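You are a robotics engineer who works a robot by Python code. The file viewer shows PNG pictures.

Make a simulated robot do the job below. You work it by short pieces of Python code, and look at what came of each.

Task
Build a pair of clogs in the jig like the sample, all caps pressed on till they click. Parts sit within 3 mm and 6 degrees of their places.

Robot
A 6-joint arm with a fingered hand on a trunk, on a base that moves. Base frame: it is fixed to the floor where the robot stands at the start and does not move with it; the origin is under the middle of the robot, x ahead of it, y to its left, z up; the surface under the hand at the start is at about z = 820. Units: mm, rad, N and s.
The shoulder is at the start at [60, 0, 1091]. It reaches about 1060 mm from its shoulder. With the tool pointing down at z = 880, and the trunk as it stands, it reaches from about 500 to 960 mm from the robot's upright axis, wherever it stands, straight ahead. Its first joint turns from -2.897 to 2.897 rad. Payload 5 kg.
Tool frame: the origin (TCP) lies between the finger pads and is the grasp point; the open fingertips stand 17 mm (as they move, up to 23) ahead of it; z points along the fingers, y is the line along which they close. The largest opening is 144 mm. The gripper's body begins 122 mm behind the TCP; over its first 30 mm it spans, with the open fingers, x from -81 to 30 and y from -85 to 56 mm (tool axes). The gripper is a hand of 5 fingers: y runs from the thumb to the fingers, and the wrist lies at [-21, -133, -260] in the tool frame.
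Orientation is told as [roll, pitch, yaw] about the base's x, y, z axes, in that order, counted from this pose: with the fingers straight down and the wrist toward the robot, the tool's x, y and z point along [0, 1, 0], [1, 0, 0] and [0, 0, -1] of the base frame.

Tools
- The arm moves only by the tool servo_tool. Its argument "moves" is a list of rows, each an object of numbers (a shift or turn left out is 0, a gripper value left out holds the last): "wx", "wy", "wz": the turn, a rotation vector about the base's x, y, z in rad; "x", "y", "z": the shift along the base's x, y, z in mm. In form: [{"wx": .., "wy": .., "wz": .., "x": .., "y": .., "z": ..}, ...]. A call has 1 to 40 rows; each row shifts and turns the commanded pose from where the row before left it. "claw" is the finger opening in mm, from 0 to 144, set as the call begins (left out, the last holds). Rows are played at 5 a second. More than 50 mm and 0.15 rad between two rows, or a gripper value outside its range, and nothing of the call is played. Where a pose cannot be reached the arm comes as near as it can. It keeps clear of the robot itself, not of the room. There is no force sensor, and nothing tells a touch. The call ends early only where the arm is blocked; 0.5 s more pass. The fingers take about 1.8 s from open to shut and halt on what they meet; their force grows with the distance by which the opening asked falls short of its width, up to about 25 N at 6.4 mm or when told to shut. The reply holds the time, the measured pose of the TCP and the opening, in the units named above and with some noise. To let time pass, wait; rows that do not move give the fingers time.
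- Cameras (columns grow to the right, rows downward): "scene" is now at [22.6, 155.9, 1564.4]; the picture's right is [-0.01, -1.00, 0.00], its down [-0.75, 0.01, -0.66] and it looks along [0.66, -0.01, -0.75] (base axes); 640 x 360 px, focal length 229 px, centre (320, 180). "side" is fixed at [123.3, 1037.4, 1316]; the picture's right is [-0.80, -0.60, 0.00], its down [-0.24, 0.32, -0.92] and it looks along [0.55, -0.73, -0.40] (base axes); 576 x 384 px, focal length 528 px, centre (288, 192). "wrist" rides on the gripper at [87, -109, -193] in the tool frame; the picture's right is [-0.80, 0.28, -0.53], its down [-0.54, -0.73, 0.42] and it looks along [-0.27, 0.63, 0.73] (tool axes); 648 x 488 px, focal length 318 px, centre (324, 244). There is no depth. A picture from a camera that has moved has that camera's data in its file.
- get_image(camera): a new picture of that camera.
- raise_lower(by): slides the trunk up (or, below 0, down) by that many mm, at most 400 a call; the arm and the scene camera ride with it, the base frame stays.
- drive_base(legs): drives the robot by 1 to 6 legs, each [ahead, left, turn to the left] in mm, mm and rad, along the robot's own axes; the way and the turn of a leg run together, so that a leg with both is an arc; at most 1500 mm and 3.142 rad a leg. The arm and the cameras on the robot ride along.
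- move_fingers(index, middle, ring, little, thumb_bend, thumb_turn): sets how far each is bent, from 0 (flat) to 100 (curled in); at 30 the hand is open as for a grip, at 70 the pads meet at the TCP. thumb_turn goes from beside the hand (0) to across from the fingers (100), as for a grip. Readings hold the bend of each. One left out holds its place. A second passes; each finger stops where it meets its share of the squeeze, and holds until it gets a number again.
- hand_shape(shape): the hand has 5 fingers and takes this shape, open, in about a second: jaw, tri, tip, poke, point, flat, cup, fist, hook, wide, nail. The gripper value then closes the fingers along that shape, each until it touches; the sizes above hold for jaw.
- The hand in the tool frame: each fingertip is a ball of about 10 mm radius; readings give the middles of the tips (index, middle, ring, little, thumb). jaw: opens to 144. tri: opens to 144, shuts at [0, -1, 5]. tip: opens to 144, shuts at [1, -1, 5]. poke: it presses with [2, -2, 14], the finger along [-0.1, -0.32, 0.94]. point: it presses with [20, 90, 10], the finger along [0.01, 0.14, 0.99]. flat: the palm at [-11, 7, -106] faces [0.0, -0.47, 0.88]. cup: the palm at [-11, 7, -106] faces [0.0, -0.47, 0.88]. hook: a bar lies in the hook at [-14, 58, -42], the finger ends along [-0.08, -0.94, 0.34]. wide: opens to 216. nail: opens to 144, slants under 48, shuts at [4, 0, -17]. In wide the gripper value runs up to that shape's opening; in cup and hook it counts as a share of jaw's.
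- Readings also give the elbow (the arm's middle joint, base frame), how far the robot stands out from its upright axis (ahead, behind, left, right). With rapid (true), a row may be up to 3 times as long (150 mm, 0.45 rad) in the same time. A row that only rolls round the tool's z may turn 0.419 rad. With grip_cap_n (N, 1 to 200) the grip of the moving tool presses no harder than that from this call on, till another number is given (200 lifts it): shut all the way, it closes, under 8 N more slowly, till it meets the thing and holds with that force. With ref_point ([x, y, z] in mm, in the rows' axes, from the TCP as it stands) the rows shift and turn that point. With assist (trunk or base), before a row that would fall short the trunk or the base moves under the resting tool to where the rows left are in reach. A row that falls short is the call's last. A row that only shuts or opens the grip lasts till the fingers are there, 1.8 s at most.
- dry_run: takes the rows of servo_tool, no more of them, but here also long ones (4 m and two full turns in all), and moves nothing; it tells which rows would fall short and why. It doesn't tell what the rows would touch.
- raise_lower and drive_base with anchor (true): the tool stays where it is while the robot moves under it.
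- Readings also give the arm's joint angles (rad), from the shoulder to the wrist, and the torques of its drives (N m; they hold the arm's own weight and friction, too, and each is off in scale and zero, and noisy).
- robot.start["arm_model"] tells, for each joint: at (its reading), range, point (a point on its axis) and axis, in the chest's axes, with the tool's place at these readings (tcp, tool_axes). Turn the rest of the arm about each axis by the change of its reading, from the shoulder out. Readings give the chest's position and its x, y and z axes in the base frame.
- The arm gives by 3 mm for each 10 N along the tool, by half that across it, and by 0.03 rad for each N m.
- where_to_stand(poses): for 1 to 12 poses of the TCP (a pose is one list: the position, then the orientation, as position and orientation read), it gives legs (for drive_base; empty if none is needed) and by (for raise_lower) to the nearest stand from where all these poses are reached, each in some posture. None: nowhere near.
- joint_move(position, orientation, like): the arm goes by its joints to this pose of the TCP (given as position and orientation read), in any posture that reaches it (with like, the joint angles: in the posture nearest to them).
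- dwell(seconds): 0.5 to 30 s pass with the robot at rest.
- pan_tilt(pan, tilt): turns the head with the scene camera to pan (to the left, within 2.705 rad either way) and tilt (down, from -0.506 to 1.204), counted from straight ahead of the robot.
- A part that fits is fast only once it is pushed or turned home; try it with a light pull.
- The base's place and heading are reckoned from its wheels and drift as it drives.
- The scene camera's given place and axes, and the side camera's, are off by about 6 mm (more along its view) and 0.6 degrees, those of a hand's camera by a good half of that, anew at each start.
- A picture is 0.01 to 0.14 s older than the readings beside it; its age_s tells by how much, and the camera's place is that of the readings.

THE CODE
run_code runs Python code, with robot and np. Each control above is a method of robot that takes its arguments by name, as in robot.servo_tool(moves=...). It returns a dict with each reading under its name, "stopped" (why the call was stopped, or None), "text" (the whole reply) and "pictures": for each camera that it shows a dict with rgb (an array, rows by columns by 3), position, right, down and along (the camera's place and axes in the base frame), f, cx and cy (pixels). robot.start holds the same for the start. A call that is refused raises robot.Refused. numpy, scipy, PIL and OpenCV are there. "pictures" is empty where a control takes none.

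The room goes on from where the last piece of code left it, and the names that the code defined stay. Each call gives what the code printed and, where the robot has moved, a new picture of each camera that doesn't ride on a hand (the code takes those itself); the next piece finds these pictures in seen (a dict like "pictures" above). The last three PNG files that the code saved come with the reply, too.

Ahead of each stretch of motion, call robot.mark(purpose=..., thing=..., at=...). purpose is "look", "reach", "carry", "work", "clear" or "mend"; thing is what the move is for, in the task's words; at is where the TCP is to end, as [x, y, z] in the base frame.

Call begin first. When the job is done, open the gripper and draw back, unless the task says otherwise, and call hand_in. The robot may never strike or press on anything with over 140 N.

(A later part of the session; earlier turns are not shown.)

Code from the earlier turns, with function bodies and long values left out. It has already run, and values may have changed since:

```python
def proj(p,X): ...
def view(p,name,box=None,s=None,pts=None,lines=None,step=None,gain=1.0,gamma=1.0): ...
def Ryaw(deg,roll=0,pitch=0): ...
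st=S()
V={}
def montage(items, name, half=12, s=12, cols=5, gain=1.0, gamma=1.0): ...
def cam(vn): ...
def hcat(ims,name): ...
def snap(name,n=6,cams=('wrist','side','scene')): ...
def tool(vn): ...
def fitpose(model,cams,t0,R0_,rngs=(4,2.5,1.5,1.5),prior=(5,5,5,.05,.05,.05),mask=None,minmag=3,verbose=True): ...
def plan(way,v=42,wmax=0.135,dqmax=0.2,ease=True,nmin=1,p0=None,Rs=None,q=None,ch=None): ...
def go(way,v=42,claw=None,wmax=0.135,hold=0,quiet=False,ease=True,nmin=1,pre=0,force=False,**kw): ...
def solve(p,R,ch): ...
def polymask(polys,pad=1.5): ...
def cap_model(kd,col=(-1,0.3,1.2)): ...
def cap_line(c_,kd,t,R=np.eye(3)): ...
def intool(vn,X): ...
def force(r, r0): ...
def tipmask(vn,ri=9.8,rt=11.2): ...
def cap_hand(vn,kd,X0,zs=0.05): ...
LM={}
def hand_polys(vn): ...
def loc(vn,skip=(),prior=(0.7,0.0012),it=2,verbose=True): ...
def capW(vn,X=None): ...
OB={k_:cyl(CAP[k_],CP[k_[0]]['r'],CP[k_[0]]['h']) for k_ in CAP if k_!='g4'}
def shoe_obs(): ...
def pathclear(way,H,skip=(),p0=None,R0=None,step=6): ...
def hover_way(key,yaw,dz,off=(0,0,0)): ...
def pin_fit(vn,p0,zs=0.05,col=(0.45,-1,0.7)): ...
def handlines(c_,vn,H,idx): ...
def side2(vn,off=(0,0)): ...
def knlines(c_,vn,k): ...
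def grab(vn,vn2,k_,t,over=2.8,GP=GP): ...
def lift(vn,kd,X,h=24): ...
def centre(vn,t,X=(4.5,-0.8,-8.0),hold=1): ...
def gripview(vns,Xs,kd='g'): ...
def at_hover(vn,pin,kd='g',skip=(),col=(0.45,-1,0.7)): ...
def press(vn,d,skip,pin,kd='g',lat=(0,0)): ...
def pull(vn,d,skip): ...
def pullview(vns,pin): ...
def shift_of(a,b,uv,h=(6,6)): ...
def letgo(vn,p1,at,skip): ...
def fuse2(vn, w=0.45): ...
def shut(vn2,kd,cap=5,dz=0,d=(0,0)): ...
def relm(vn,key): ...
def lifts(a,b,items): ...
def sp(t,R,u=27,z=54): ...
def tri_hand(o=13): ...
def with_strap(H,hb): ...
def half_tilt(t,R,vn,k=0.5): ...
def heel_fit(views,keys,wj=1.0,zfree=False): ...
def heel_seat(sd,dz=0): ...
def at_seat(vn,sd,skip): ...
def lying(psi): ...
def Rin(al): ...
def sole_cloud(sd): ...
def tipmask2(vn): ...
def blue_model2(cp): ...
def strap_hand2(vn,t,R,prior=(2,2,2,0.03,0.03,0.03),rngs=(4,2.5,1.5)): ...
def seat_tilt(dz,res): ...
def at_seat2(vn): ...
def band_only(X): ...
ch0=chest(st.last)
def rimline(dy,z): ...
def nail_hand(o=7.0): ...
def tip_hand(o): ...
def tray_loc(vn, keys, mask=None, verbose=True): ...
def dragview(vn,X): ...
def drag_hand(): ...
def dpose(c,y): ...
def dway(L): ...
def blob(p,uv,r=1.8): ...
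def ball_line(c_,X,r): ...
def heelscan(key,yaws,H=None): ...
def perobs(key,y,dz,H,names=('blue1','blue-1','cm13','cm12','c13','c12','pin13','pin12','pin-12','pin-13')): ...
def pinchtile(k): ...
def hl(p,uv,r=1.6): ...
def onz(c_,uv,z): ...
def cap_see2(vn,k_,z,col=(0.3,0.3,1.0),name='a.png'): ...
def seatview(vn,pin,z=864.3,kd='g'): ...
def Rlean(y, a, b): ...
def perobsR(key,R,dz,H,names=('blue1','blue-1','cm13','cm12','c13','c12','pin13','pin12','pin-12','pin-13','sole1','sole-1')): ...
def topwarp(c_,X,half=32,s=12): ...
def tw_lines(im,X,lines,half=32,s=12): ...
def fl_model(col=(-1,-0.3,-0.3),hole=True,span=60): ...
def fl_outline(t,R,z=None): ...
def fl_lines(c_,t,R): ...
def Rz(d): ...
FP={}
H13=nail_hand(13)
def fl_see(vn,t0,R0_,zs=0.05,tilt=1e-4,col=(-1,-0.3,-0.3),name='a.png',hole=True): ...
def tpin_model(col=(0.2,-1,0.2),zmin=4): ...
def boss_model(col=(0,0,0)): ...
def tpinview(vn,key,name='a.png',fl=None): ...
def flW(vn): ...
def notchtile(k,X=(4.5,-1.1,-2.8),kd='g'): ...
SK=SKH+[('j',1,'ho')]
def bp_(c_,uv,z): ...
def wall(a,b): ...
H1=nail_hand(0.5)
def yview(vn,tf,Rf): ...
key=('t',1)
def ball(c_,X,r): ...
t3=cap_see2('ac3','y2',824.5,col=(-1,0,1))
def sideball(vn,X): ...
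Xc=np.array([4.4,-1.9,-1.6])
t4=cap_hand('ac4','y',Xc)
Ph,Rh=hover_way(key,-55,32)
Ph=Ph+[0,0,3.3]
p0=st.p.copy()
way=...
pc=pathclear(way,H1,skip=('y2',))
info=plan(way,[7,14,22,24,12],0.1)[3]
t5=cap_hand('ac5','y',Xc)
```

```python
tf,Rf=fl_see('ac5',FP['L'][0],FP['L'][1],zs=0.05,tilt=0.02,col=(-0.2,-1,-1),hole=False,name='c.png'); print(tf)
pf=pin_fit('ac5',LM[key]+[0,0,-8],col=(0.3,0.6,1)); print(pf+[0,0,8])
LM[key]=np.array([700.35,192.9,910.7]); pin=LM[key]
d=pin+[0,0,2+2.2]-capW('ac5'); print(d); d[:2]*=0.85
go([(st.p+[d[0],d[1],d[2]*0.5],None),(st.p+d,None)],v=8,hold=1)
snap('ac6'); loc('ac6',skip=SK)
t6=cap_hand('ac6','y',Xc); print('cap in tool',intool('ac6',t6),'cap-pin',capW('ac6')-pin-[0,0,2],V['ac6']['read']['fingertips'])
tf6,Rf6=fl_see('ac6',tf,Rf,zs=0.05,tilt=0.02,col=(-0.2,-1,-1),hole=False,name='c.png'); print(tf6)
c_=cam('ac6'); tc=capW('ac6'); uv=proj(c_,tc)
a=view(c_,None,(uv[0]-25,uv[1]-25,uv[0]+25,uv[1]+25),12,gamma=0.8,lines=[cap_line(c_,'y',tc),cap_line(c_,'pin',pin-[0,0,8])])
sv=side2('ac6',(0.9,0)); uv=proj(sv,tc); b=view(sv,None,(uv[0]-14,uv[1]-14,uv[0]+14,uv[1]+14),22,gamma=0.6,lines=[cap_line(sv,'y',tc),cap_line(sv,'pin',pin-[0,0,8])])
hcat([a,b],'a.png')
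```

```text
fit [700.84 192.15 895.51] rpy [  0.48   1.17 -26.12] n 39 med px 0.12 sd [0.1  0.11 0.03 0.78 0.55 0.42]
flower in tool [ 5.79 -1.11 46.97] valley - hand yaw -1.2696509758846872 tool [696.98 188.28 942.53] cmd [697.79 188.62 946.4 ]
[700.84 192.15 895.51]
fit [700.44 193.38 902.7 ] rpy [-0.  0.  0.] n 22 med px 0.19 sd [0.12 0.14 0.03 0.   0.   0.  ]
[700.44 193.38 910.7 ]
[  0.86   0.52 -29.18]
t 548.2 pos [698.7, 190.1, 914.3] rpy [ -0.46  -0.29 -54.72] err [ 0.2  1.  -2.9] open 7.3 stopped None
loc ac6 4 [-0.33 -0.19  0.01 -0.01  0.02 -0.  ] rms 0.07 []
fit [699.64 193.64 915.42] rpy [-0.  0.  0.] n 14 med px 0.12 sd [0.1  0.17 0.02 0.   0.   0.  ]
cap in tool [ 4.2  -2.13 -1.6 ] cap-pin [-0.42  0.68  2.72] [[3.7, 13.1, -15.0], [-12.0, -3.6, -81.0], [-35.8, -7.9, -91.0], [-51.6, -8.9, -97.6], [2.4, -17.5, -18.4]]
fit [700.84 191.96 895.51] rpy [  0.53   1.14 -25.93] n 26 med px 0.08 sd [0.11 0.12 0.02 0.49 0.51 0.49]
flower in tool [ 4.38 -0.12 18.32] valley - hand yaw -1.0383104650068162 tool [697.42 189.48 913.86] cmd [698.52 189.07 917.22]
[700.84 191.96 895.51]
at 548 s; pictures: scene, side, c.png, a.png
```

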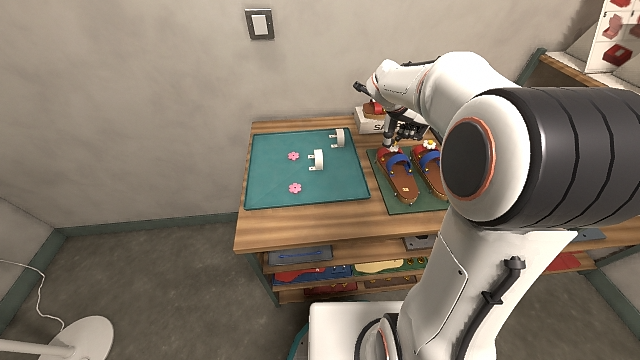

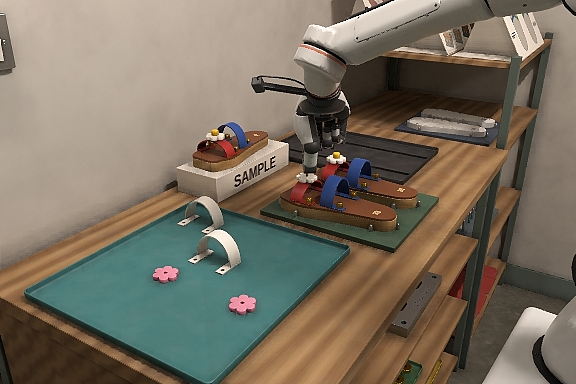

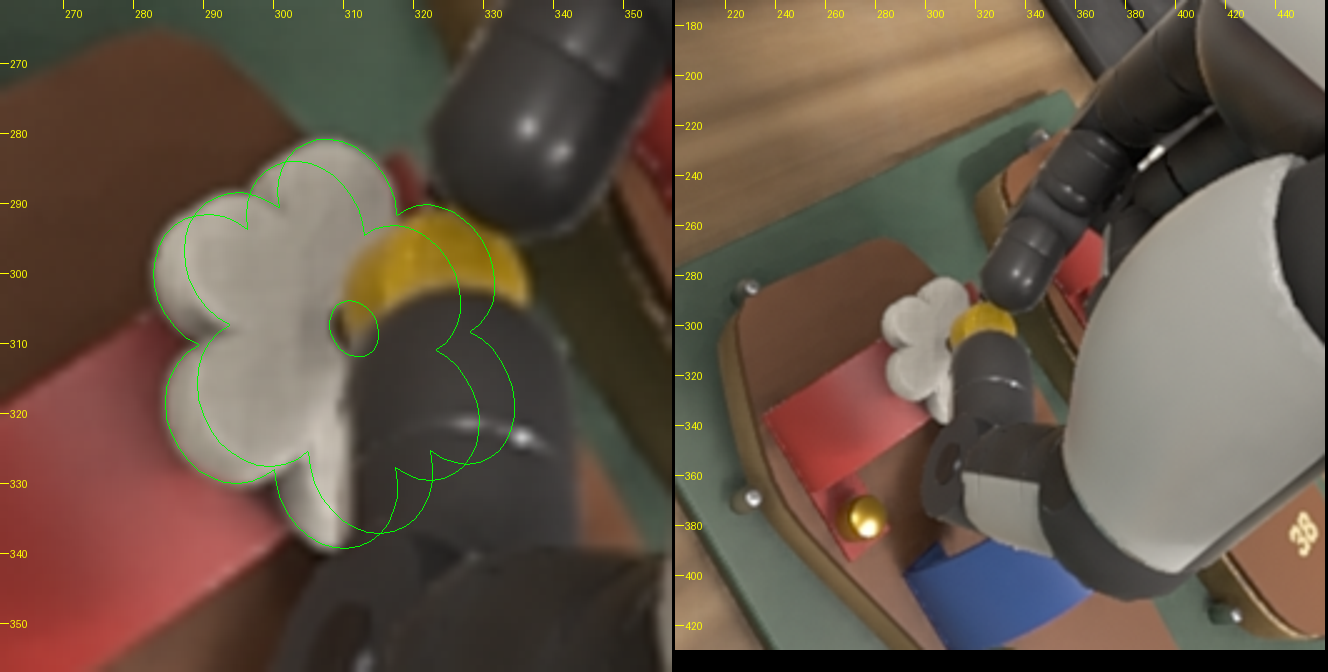

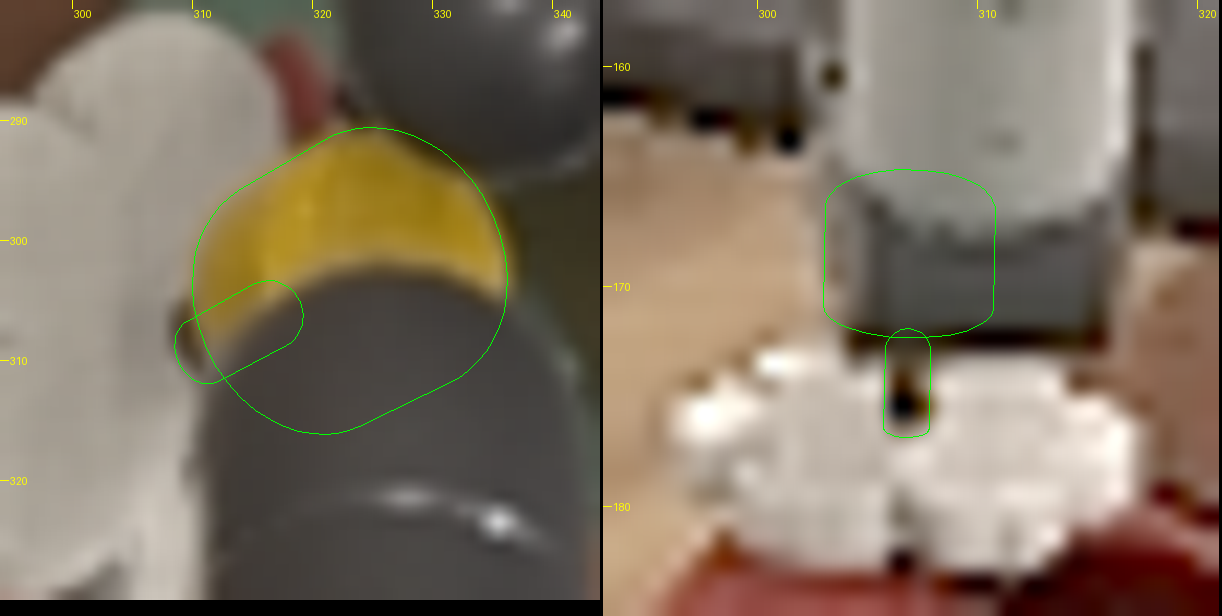

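```python
r0=st.last; off=tool('ac6')[0][2]-st.p[2]; print('off',off)
p1=st.p+[0.5,-0.55,-1.2]
go([(p1,None),(p1+[0,0,-6.8],None)],v=1.6,ease=False,hold=1)
snap('ac7'); loc('ac7',skip=SK)
print('force',force(st.last,r0),'defl',tool('ac7')[0][2]-st.p[2])
t7=cap_hand('ac7','y',Xc); print('cap in tool',intool('ac7',t7),'cap',capW('ac7'),V['ac7']['read']['fingertips'])
yview('ac7',tf6,Rf6)
```

```text
off -3.3560515856582924
t 549.9 pos [699.2, 189.4, 904.3] rpy [ -0.46  -0.29 -54.72] err [ 0.2  0.9 -4.9] open 7.2 stopped None
loc ac7 4 [-0.03 -0.33  1.05 -0.03  0.01  0.01] rms 0.23 []
force (array([-0.08,  1.33,  0.56]), 0.47788696409293846) defl -3.936419889602007
fit [700.33 191.79 906.84] rpy [-0.  0.  0.] n 13 med px 0.13 sd [0.11 0.18 0.02 0.   0.   0.  ]
cap in tool [ 3.9  -1.58 -1.59] cap [700.56 192.34 906.84] [[3.7, 13.1, -15.0], [-12.0, -3.6, -81.0], [-35.8, -7.9, -91.0], [-51.6, -8.9, -97.6], [2.4, -17.5, -18.4]]
at 550 s; pictures: scene, side, a.png
```

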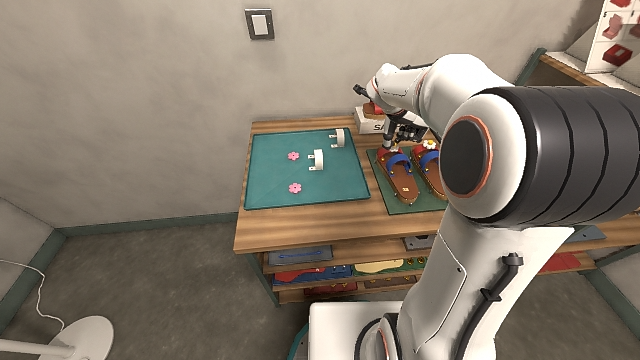

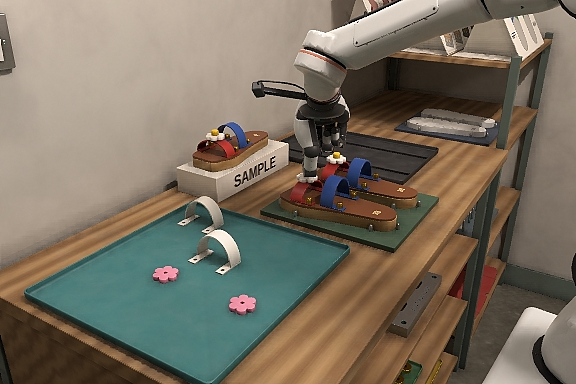

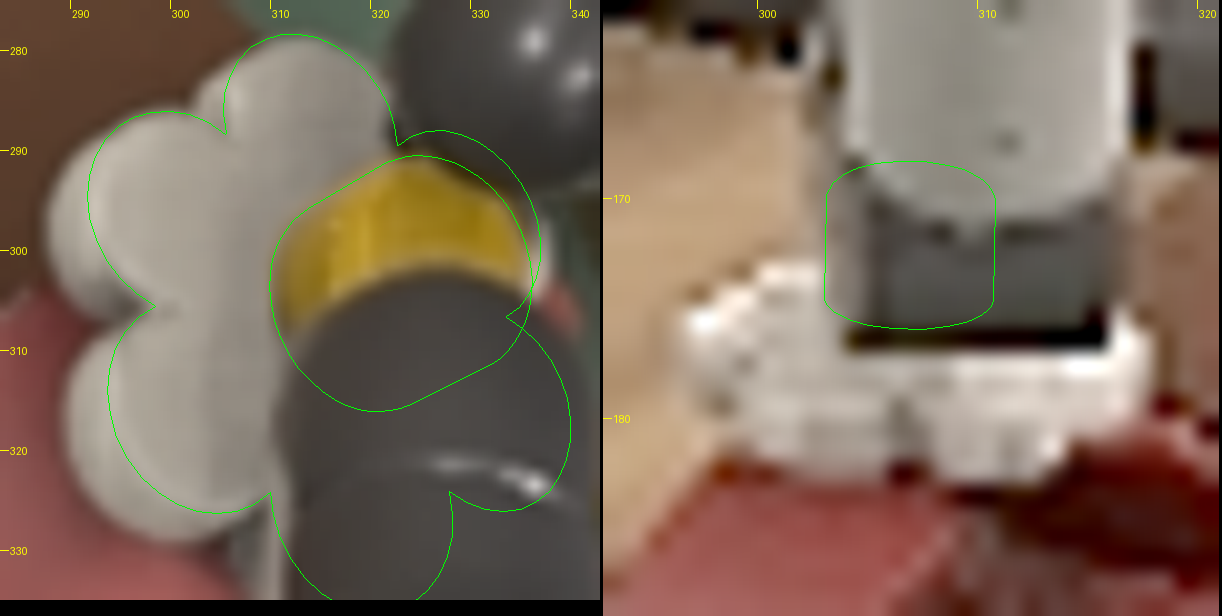

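```python
r0=st.last; off=tool('ac7')[0][2]-st.p[2]
robot.mark(purpose='work',thing='yellow cap',at=list(map(float,st.p-[0,0,8])))
df=press('ac8',13.0,SK,pin,'y')
tf8,Rf8=fl_see('ac8',tf6,Rf6,zs=0.05,tilt=0.02,col=(-0.2,-1,-1),hole=False,name='c.png'); print(tf8)
for z in (-0.35,-1.3,-2.3,-3.3):
    t8=cap_hand('ac8','y',np.array([4.0,-1.5,z])); print(z,intool('ac8',t8),t8-tf8)
print(V['ac8']['read']['fingertips'])
yview('ac8',tf8,Rf8)
```

```text
t 551.8 pos [699.2, 188.6, 902.6] rpy [  0.11  -0.69 -54.66] err [0.2 0.1 6.4] open 8.7 stopped None
loc ac8 4 [ 0.01  0.34  0.52 -0.01  0.01  0.03] rms 0.26 []
press force (array([-1.62, -1.07, 16.96]), 16.305905429603396) tool [698.68 188.16 901.84] deflection 5.628787784795918 cap z 903.4163885619298
fit [700.71 191.98 895.51] rpy [  0.55   1.49 -26.84] n 25 med px 0.11 sd [0.11 0.13 0.03 0.47 0.7  0.53]
flower in tool [ 3.87 -2.01  6.31] valley - hand yaw -2.0626607886428587 tool [698.68 188.16 901.84] cmd [699.02 188.52 896.22]
[700.71 191.98 895.51]
fit [700.52 190.56 902.17] rpy [-0.  0.  0.] n 14 med px 0.22 sd [0.14 0.19 0.03 0.   0.   0.  ]
-0.35 [ 2.89 -0.89 -0.34] [-0.19 -1.42  6.66]
fit [700.5  191.23 903.12] rpy [-0.  0.  0.] n 14 med px 0.21 sd [0.14 0.19 0.03 0.   0.   0.  ]
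-1.3 [ 3.25 -1.44 -1.3 ] [-0.21 -0.75  7.61]
fit [700.48 191.93 904.12] rpy [-0.  0.  0.] n 14 med px 0.2 sd [0.14 0.19 0.03 0.   0.   0.  ]
-2.3 [ 3.64 -2.01 -2.3 ] [-0.23 -0.06  8.61]
fit [700.45 192.63 905.12] rpy [-0.  0.  0.] n 14 med px 0.19 sd [0.14 0.18 0.03 0.   0.   0.  ]
-3.3 [ 4.02 -2.6  -3.31] [-0.25  0.65  9.61]
[[5.2, 12.5, -16.4], [-12.2, -4.3, -82.7], [-35.3, -5.8, -93.1], [-52.3, -8.5, -99.5], [2.4, -17.5, -18.4]]
at 552 s; pictures: scene, side, c.png, a.png
```

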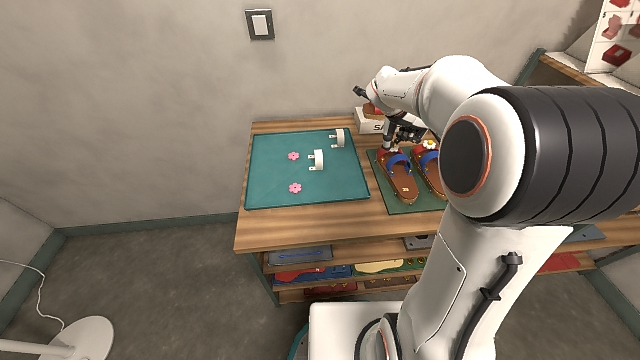

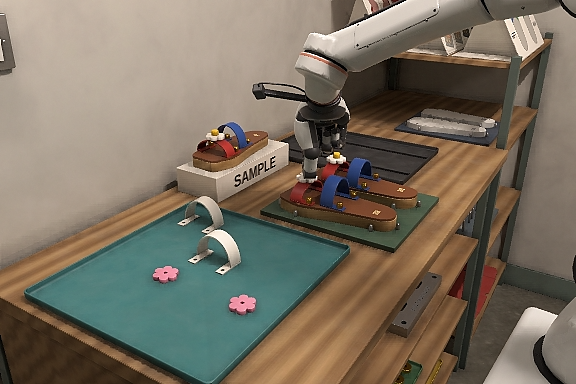

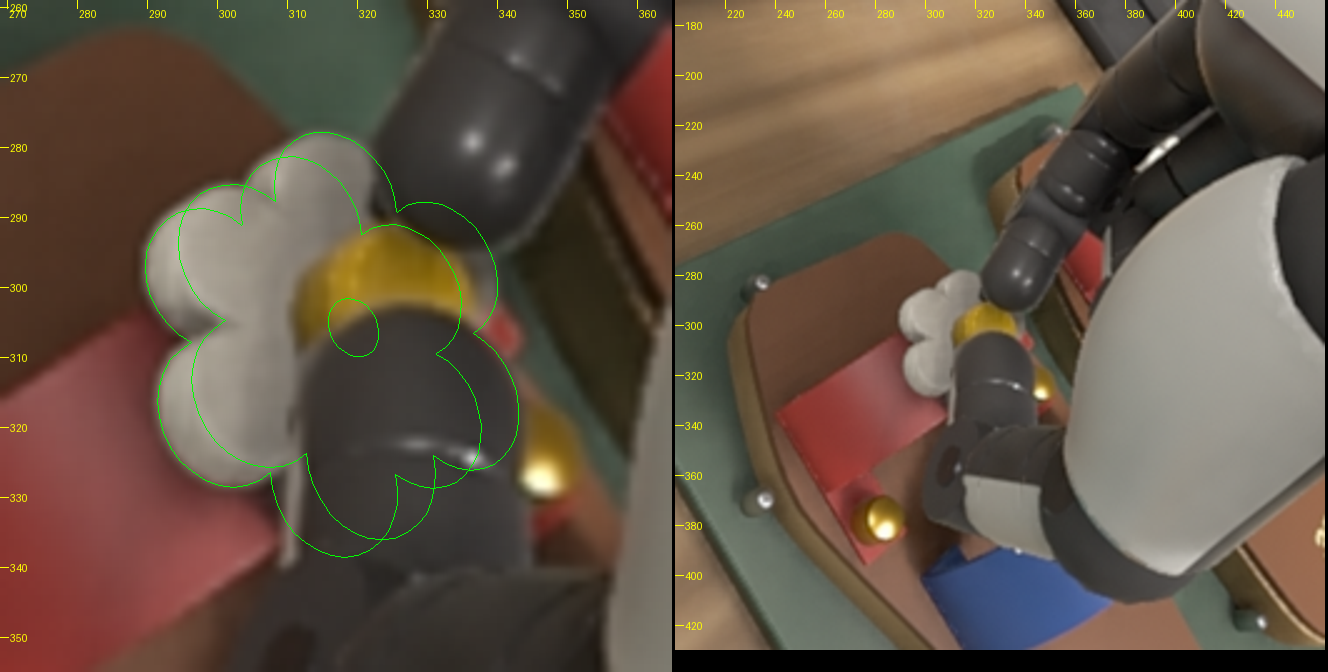

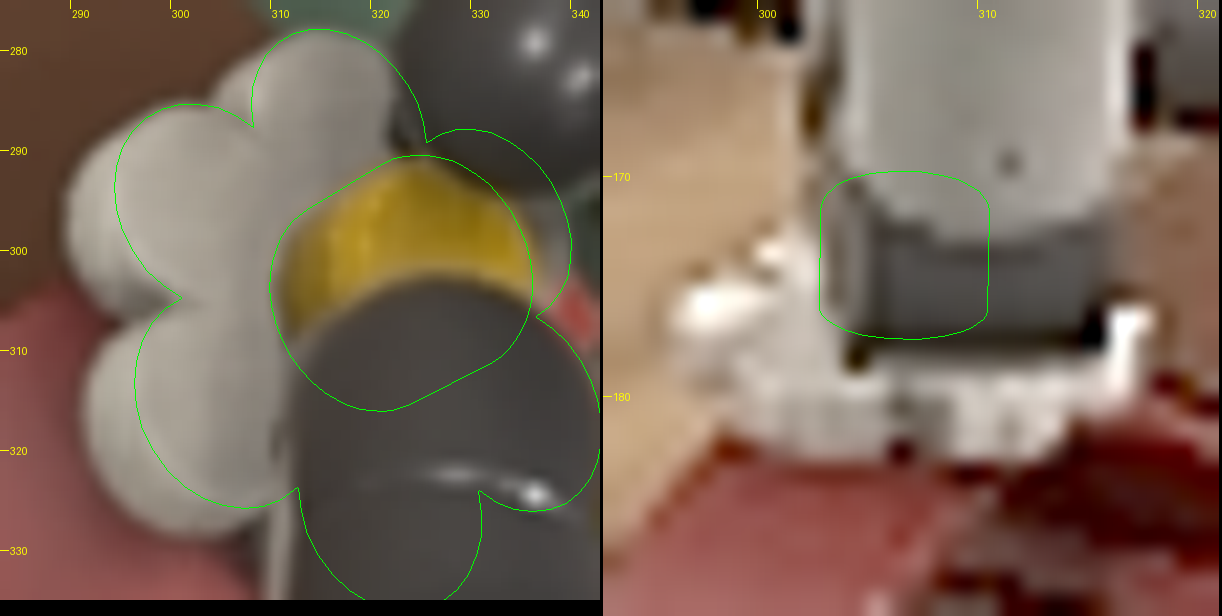

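```python
pull('ac9',df-off+3.6,SK)
print('defl',tool('ac9')[0][2]-st.p[2])
tf9,Rf9=fl_see('ac9',tf8,Rf8,zs=0.05,tilt=0.02,col=(-0.2,-1,-1),hole=False,name='c.png'); print(tf9)
for z in (2.6,1.6,0.6,-0.35,-1.3):
    t9=cap_hand('ac9','y',np.array([4.0,-1.5,z])); print(z,intool('ac9',t9),t9-tf9)
montage([notchtile(k,Xc,'y') for k in ('ac7','ac8','ac9')],'a.png',half=20,s=11,gamma=0.7)
print(V['ac9']['read']['fingertips'])
```

```text
t 552.9 pos [698.6, 189.7, 905.4] rpy [ -0.52  -0.17 -54.83] err [-0.4  1.2 -4. ] open 6.6 stopped None
loc ac9 5 [ 0.33  0.1  -0.06  0.01 -0.03  0.02] rms 0.17 []
pull force (array([-0.82, -0.74, -2.  ]), -2.3133354271154807) tool [697.99 188.82 904.46] open 6.6
defl -4.917894723274003
fit [700.23 191.38 895.51] rpy [  0.42   1.12 -27.21] n 24 med px 0.1 sd [0.1  0.15 0.03 0.61 0.68 0.49]
flower in tool [ 3.38 -0.83  8.92] valley - hand yaw -2.4139896937056022 tool [697.99 188.82 904.46] cmd [699.02 188.52 909.38]
[700.23 191.38 895.51]
fit [699.8  189.64 901.82] rpy [-0.  0.  0.] n 15 med px 0.08 sd [0.09 0.17 0.03 0.   0.   0.  ]
2.6 [1.97 0.37 2.62] [-0.42 -1.75  6.32]
fit [699.79 190.33 902.82] rpy [-0.  0.  0.] n 14 med px 0.07 sd [0.09 0.17 0.03 0.   0.   0.  ]
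1.6 [ 2.36 -0.21  1.62] [-0.43 -1.05  7.32]
fit [699.78 191.04 903.82] rpy [-0.  0.  0.] n 14 med px 0.06 sd [0.09 0.17 0.03 0.   0.   0.  ]
0.6 [ 2.74 -0.79  0.61] [-0.45 -0.34  8.32]
fit [699.76 191.71 904.77] rpy [-0.  0.  0.] n 14 med px 0.05 sd [0.09 0.17 0.02 0.   0.   0.  ]
-0.35 [ 3.11 -1.35 -0.34] [-0.46  0.33  9.27]
fit [699.75 192.39 905.72] rpy [-0.  0.  0.] n 14 med px 0.04 sd [0.09 0.16 0.03 0.   0.   0.  ]
-1.3 [ 3.48 -1.9  -1.3 ] [-0.48  1.   10.22]
[[4.3, 12.9, -15.2], [-12.2, -4.3, -82.7], [-35.3, -5.8, -93.1], [-52.3, -8.5, -99.5], [1.3, -18.2, -16.5]]
at 553 s; pictures: scene, side, c.png, a.png
```

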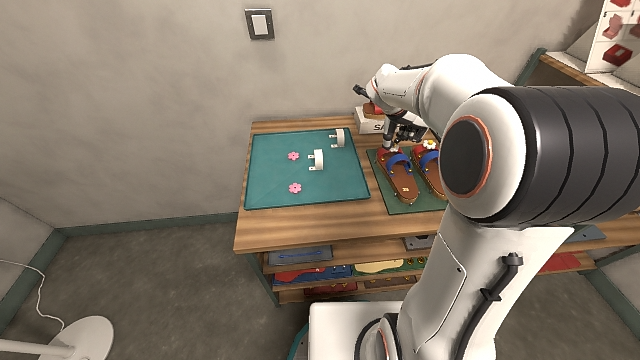

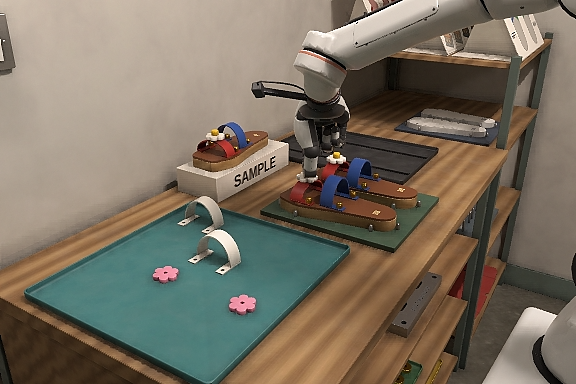

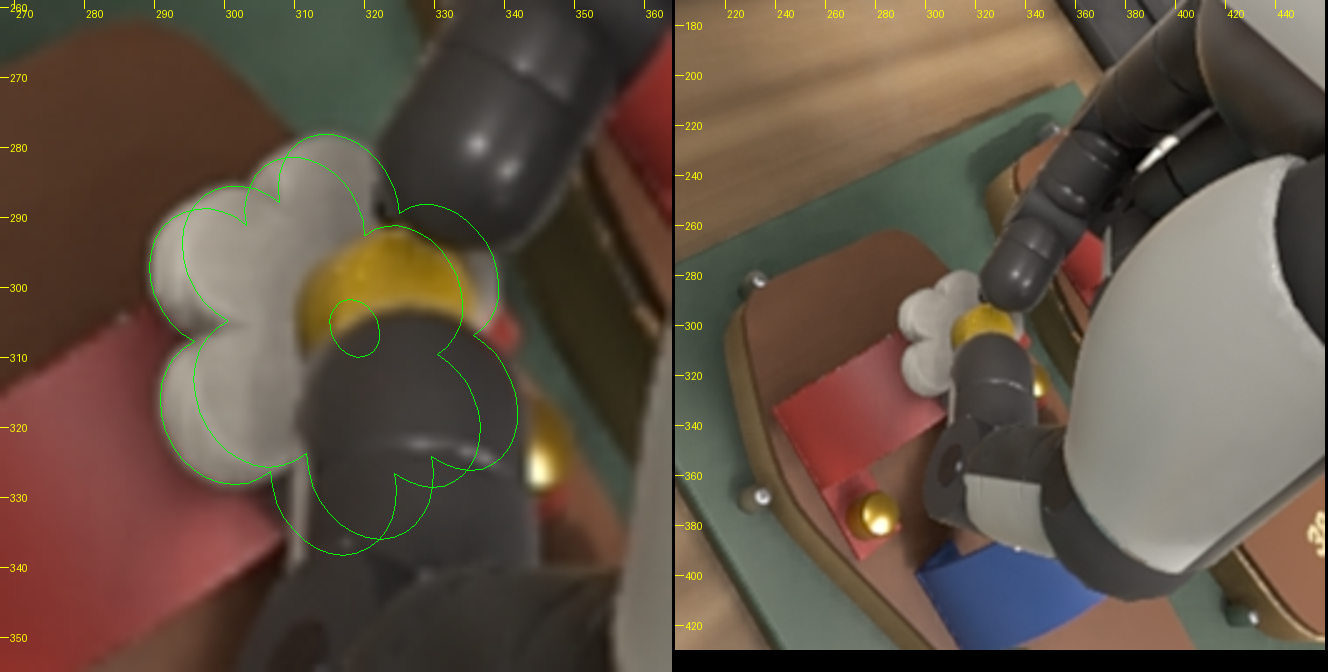

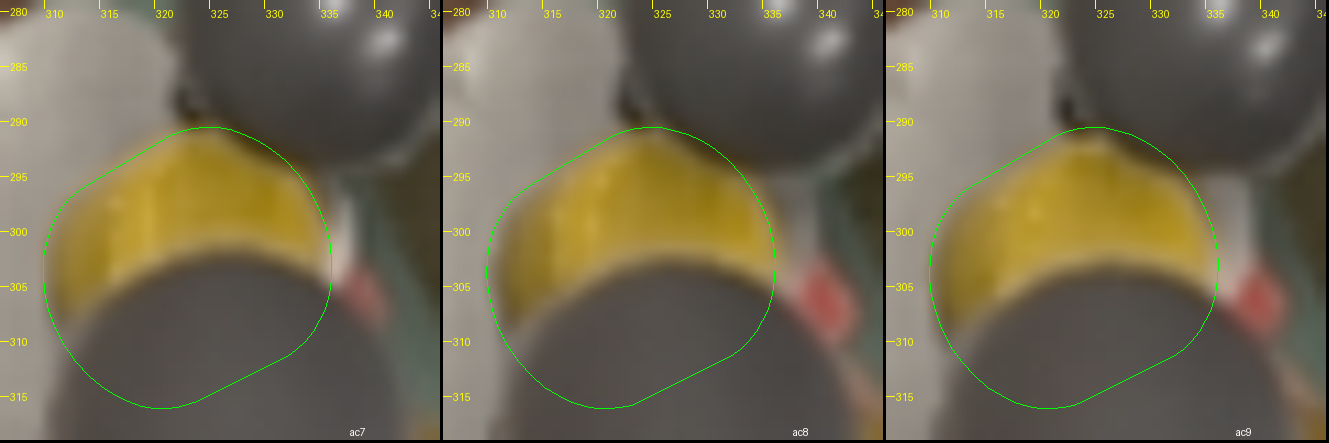

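```python
go([(st.p-[0,0,2.2],None)],v=2,ease=False)
robot.mark(purpose='clear',thing='yellow cap',at=[690.0,215.0,1040.0])
r=robot.servo_tool(moves=[dict(x=0.0)],claw=30,grip_cap_n=25); st.last=r; print(r['opening'])
snap('ac10'); loc('ac10',skip=SK)
tf10,Rf10=fl_see('ac10',tf8,Rf8,zs=0.05,tilt=0.02,col=(-0.2,-1,-1),hole=False,name='c.png'); print(tf10)
c_=cam('ac10')
for z in (902.6,903.6,904.6):
    t_,_=fitpose(cap_model('y',(0,0,1)),[c_],np.r_[tf10[:2],z],np.eye(3),mask=tipmask('ac10',11,12.5),prior=(4,4,0.05,1e-4,1e-4,1e-4),rngs=(4,2.5,1.5),minmag=2.0); print(t_-tf10)
seatview('ac10',tf10,903.6,'y')
```

```text
t 553.9 pos [699.1, 189.5, 904.9] rpy [ -0.4   -0.23 -54.83] err [ 0.1  1.  -2.3] open 6.8 stopped None
30.5
loc ac10 4 [-0.34 -0.2   0.23 -0.02  0.02 -0.04] rms 0.24 []
fit [700.24 191.74 895.51] rpy [  0.3    1.17 -26.72] n 39 med px 0.07 sd [0.08 0.07 0.02 0.35 0.47 0.37]
flower in tool [ 3.96 -1.65  7.63] valley - hand yaw -1.8763862046982496 tool [697.98 188.16 903.17] cmd [699.02 188.52 907.18]
[700.24 191.74 895.51]
fit [699.82 191.8  902.6 ] rpy [ 0. -0.  0.] n 25 med px 0.2 sd [0.08 0.16 0.03 0.   0.   0.  ]
[-0.41  0.07  7.09]
fit [699.83 192.64 903.6 ] rpy [-0. -0.  0.] n 25 med px 0.17 sd [0.08 0.16 0.03 0.   0.   0.  ]
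[-0.41  0.9   8.09]
fit [699.83 193.48 904.6 ] rpy [-0. -0.  0.] n 25 med px 0.17 sd [0.08 0.15 0.03 0.   0.   0.  ]
[-0.4   1.74  9.09]
at 556 s; pictures: scene, side, c.png, a.png
```

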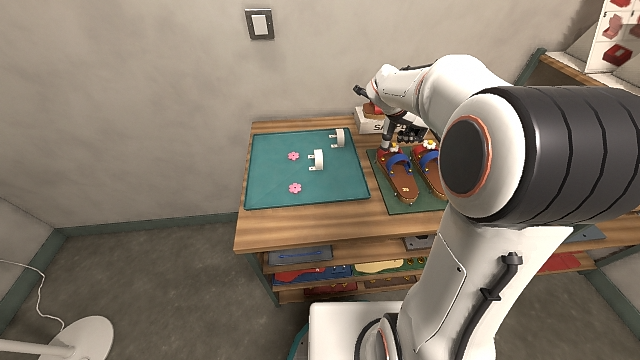

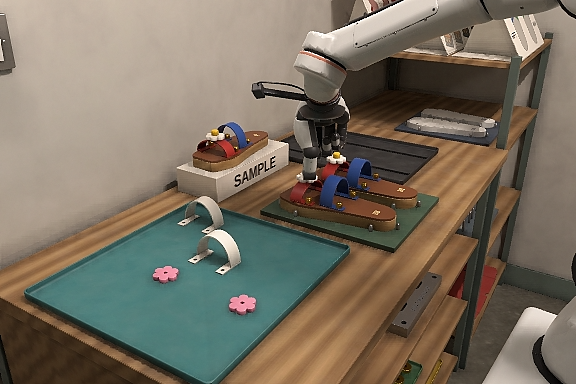

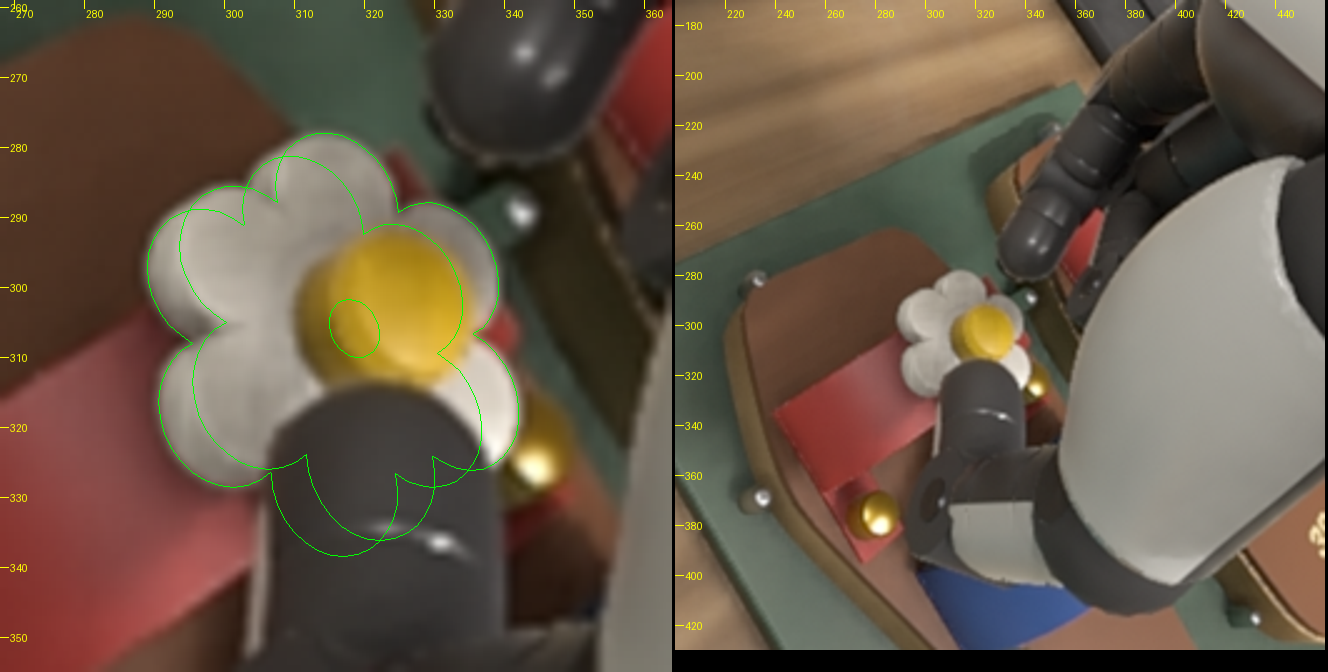

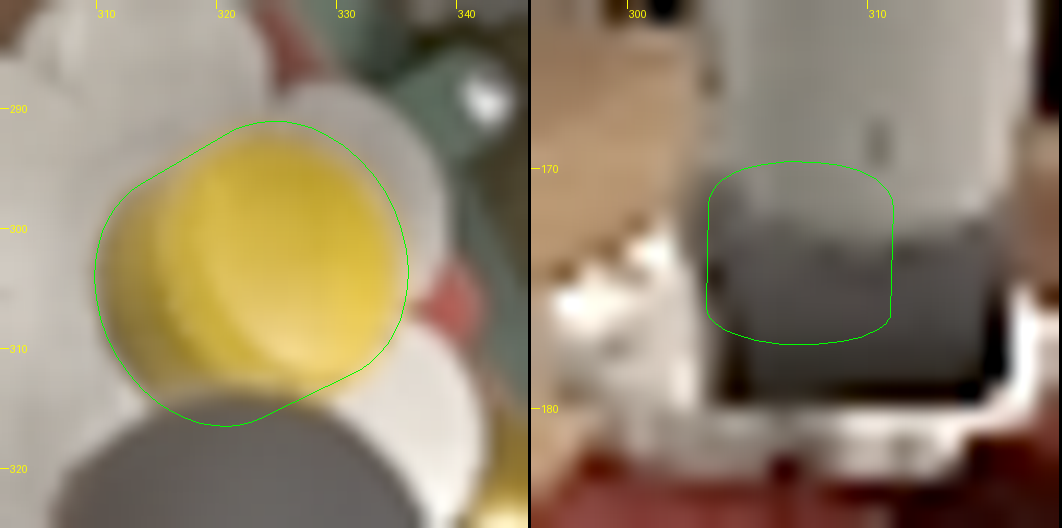

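```python
FP['L']=(tf10.copy(),Rf10.copy())
OB['ycL']=OB['y2']-np.r_[OB['y2'].mean(0)[:2],824.5]+np.r_[tf10[:2],903.6]; del OB['y2']
c0=cam('ac10'); T0,R0t=tool('ac10')
hm=polymask(hand_polys('ac10'),3)
keys_=[k for k in LM if k[0] in 'pt']
pts=np.array([LM[k] for k in keys_]+[[560,170,864],[565,50,864],[750,200,864],[755,55,864],[940,250,930]])
def camat(P,R):
    M=R@R0t.T; c=dict(c0); c['position']=P+M@(np.array(c0['position'])-T0)
    for k in ('right','down','along'): c[k]=M@np.array(c0[k])
    return c
import itertools
res=[]
for x,y,z,yw in itertools.product((560,600,640,690),(100,150,200,260,320),(1000,1040),(-55,-70,-90)):
    P=np.array([x,y,z],float); R=Ryaw(yw); c=camat(P,R); uv=proj(c,pts)
    vis=[(5<u<640 and 5<v<480 and not hm(0,np.array([u,v]))) for u,v in uv]
    s=solve(P,R,ch0)
    res.append((sum(vis),x,y,z,yw,None if s is None else round(s[1],2)))
print(sorted(res,key=lambda a:-a[0])[:25])
hcat([view(c0,None,(0,0,648,488),1.5,step=50)],'a.png')
```

```text
[(15, 560, 200, 1040, -55, np.float64(0.58)), (np.int64(14), 560, 100, 1000, -55, np.float64(0.53)), (np.int64(14), 560, 100, 1000, -70, np.float64(0.58)), (np.int64(14), 560, 100, 1040, -55, np.float64(0.61)), (np.int64(14), 560, 100, 1040, -70, np.float64(0.67)), (np.int64(14), 560, 150, 1000, -55, np.float64(0.5)), (np.int64(14), 560, 150, 1000, -70, np.float64(0.57)), (np.int64(14), 560, 150, 1000, -90, np.float64(0.69)), (np.int64(14), 560, 150, 1040, -55, np.float64(0.59)), (np.int64(14), 560, 150, 1040, -70, np.float64(0.65)), (np.int64(14), 560, 150, 1040, -90, np.float64(0.77)), (np.int64(14), 560, 200, 1000, -90, np.float64(0.69)), (np.int64(14), 560, 200, 1040, -70, np.float64(0.65)), (np.int64(14), 560, 200, 1040, -90, np.float64(0.78)), (np.int64(14), 560, 260, 1000, -90, np.float64(0.72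)), (14, 560, 260, 1040, -70, np.float64(0.67)), (np.int64(14), 560, 260, 1040, -90, np.float64(0.8)), (np.int64(14), 560, 320, 1000, -90, np.float64(0.77)), (14, 560, 320, 1040, -70, np.float64(0.72)), (np.int64(14), 560, 320, 1040, -90, np.float64(0.81)), (np.int64(14), 600, 100, 1000, -90, np.float64(0.82)), (np.int64(14), 600, 100, 1040, -55, np.float64(0.72)), (np.int64(14), 600, 100, 1040, -70, np.float64(0.78)), (np.int64(14), 600, 100, 1040, -90, np.float64(0.91)), (np.int64(14), 600, 150, 1000, -70, np.float64(0.68))]
at 556 s; pictures: a.png
```

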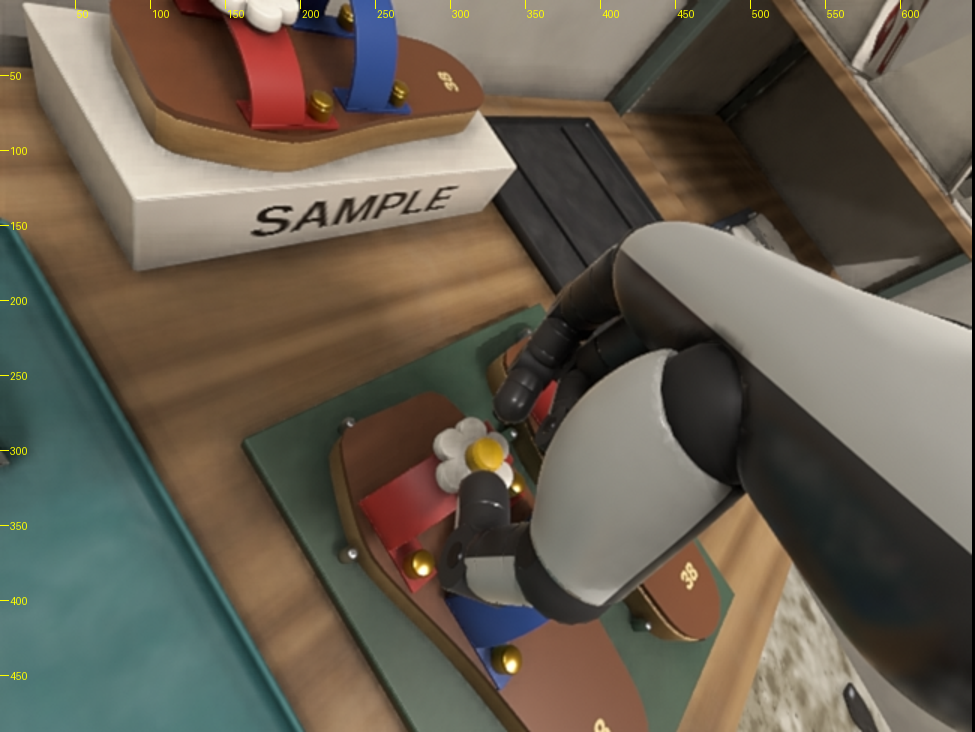

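```python
p0=st.p.copy(); Pe=np.array([575.,160,1030])
robot.mark(purpose='clear',thing='clogs',at=list(map(float,Pe)))
way=[(p0+[0,0,28],None),(p0+[-10,-2,62],None),(Pe,None)]
print(pathclear(way,H13),plan(way,[12,25,35])[3])
go(way[:1],v=12,ease=False)
go(way[1:],v=[25,35],claw=70,hold=1)
snap('fin'); loc('fin',skip=SK)
c_=cam('fin'); hcat([view(c_,None,(0,0,648,488),2.0,step=50)],'a.png')
hcat([view(side2('fin',(0.9,0)),None,(170,110,450,260),5,gamma=0.85,step=20)],'b.png')
```

```text
[(np.float64(10.3), 'ycL'), (np.float64(31.5), 'ycL'), (np.float64(62.4), 'ycL')] {'n': 9, 'err': np.float64(0.0), 'q6': np.float64(0.99), 'marg': np.float64(0.59), 'q': array([ 0.11, -0.24,  1.97, -0.89,  1.2 ,  0.72])}
t 556.6 pos [698.4, 187.9, 932.2] rpy [ -0.4   -0.23 -54.83] err [-0.6 -0.6 -3. ] open 30.5 stopped None
t 558.4 pos [574.3, 159.8, 1026.2] rpy [ -0.34  -0.46 -54.89] err [-0.7 -0.2 -3.8] open 70.9 stopped None
loc fin 5 [ 0.42  0.05  0.57 -0.01 -0.02  0.  ] rms 0.23 []
at 558 s; pictures: scene, side, a.png, b.png
```

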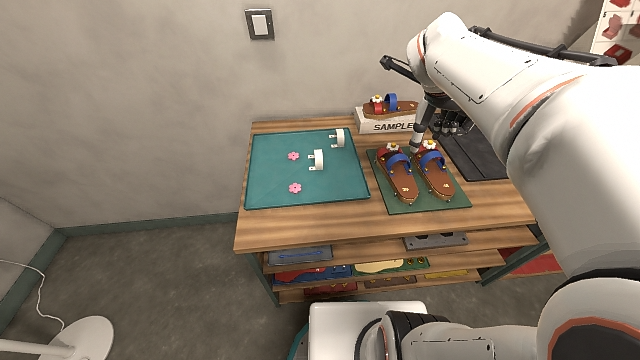

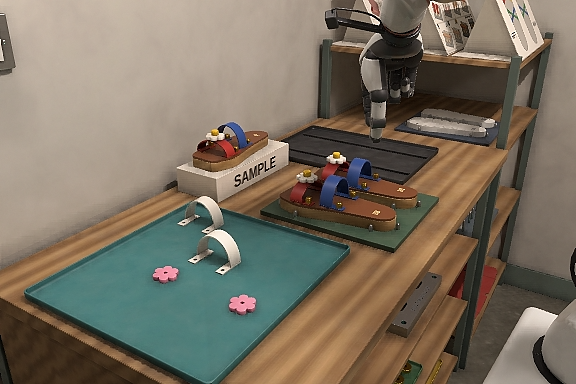

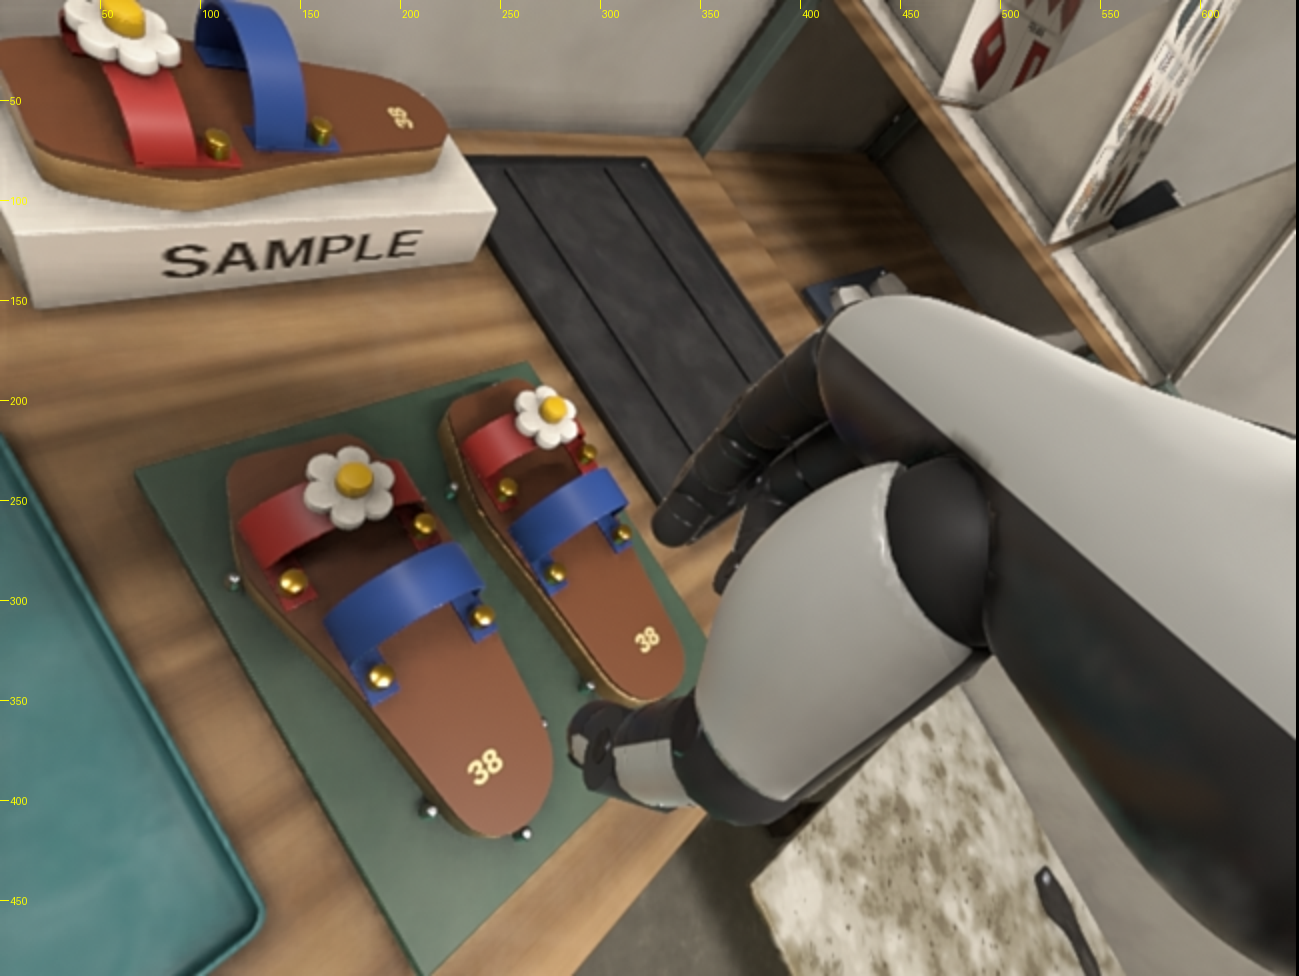

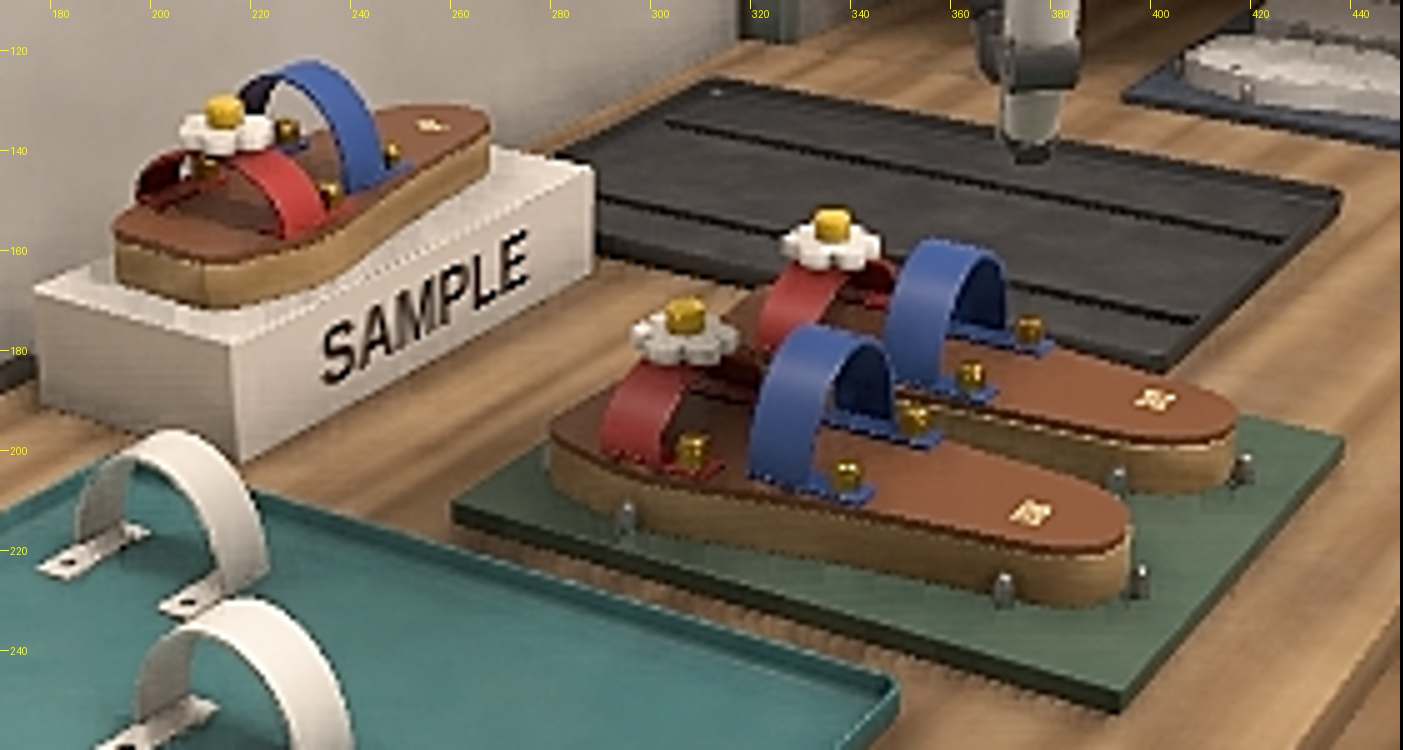

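```python
c_=cam('fin'); sv=side2('fin',(0.9,0))
items=[]
for k in [k for k in LM if k[0]=='p']:
    s=np.r_[LM[k][:2],864.3]; items.append((c_,proj(c_,s+[0,0,6]),str(k),None,[cap_line(c_,'g',s)]))
for k in 'LR':
    t_,R_=fitpose(fl_model((-0.2,-1,-1),False),[c_],FP[k][0],FP[k][1],rngs=(3,2,1.5),prior=(4,4,0.3,0.03,0.03,0.15),minmag=4)
    s=np.r_[t_[:2],903.6]; items.append((c_,proj(c_,s+[0,0,2]),k,None,[cap_line(c_,'y',s)]))
montage(items,'a.png',half=13,s=10,cols=5,gamma=0.8)
a0=side2('ab1',(0.9,0))
hcat([view(a0,None,(270,150,425,240),4.5,gamma=0.85,step=20),view(sv,None,(270,150,425,240),4.5,gamma=0.85,step=20)],'b.png')
A=a0['rgb'].astype(float); B=sv['rgb'].astype(float)
import cv2
for nm,bx in dict(Ltoe=(275,190,310,222),Lheel=(360,205,400,235),Rheel=(385,183,422,212),Rred=(318,163,345,182),tray=(150,255,262,320)).items():
    ga=A[bx[1]:bx[3],bx[0]:bx[2]].mean(2).astype(np.float32); gb=B[bx[1]:bx[3],bx[0]:bx[2]].mean(2).astype(np.float32)
    w=np.eye(2,3,dtype=np.float32)
    try: _,w=cv2.findTransformECC(ga,gb,w,cv2.MOTION_TRANSLATION); print(nm,np.round(w[:,2],2))
    except Exception as e: print(nm,'fail')
```

```text
fit [700.59 192.43 895.51] rpy [  0.86   1.23 -26.42] n 46 med px 0.09 sd [0.1  0.1  0.15 0.86 0.67 0.46]
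fit [711.67  59.42 895.39] rpy [ 0.53  0.27 34.  ] n 48 med px 0.07 sd [0.13 0.16 0.15 0.53 0.63 0.61]
Ltoe [-0.55 -0.15]
Lheel [-0.23 -0.07]
Rheel [-0.36 -0.11]
Rred [-0.4 -0.2]
tray [-0.01 -0.02]
at 558 s; pictures: a.png, b.png
```

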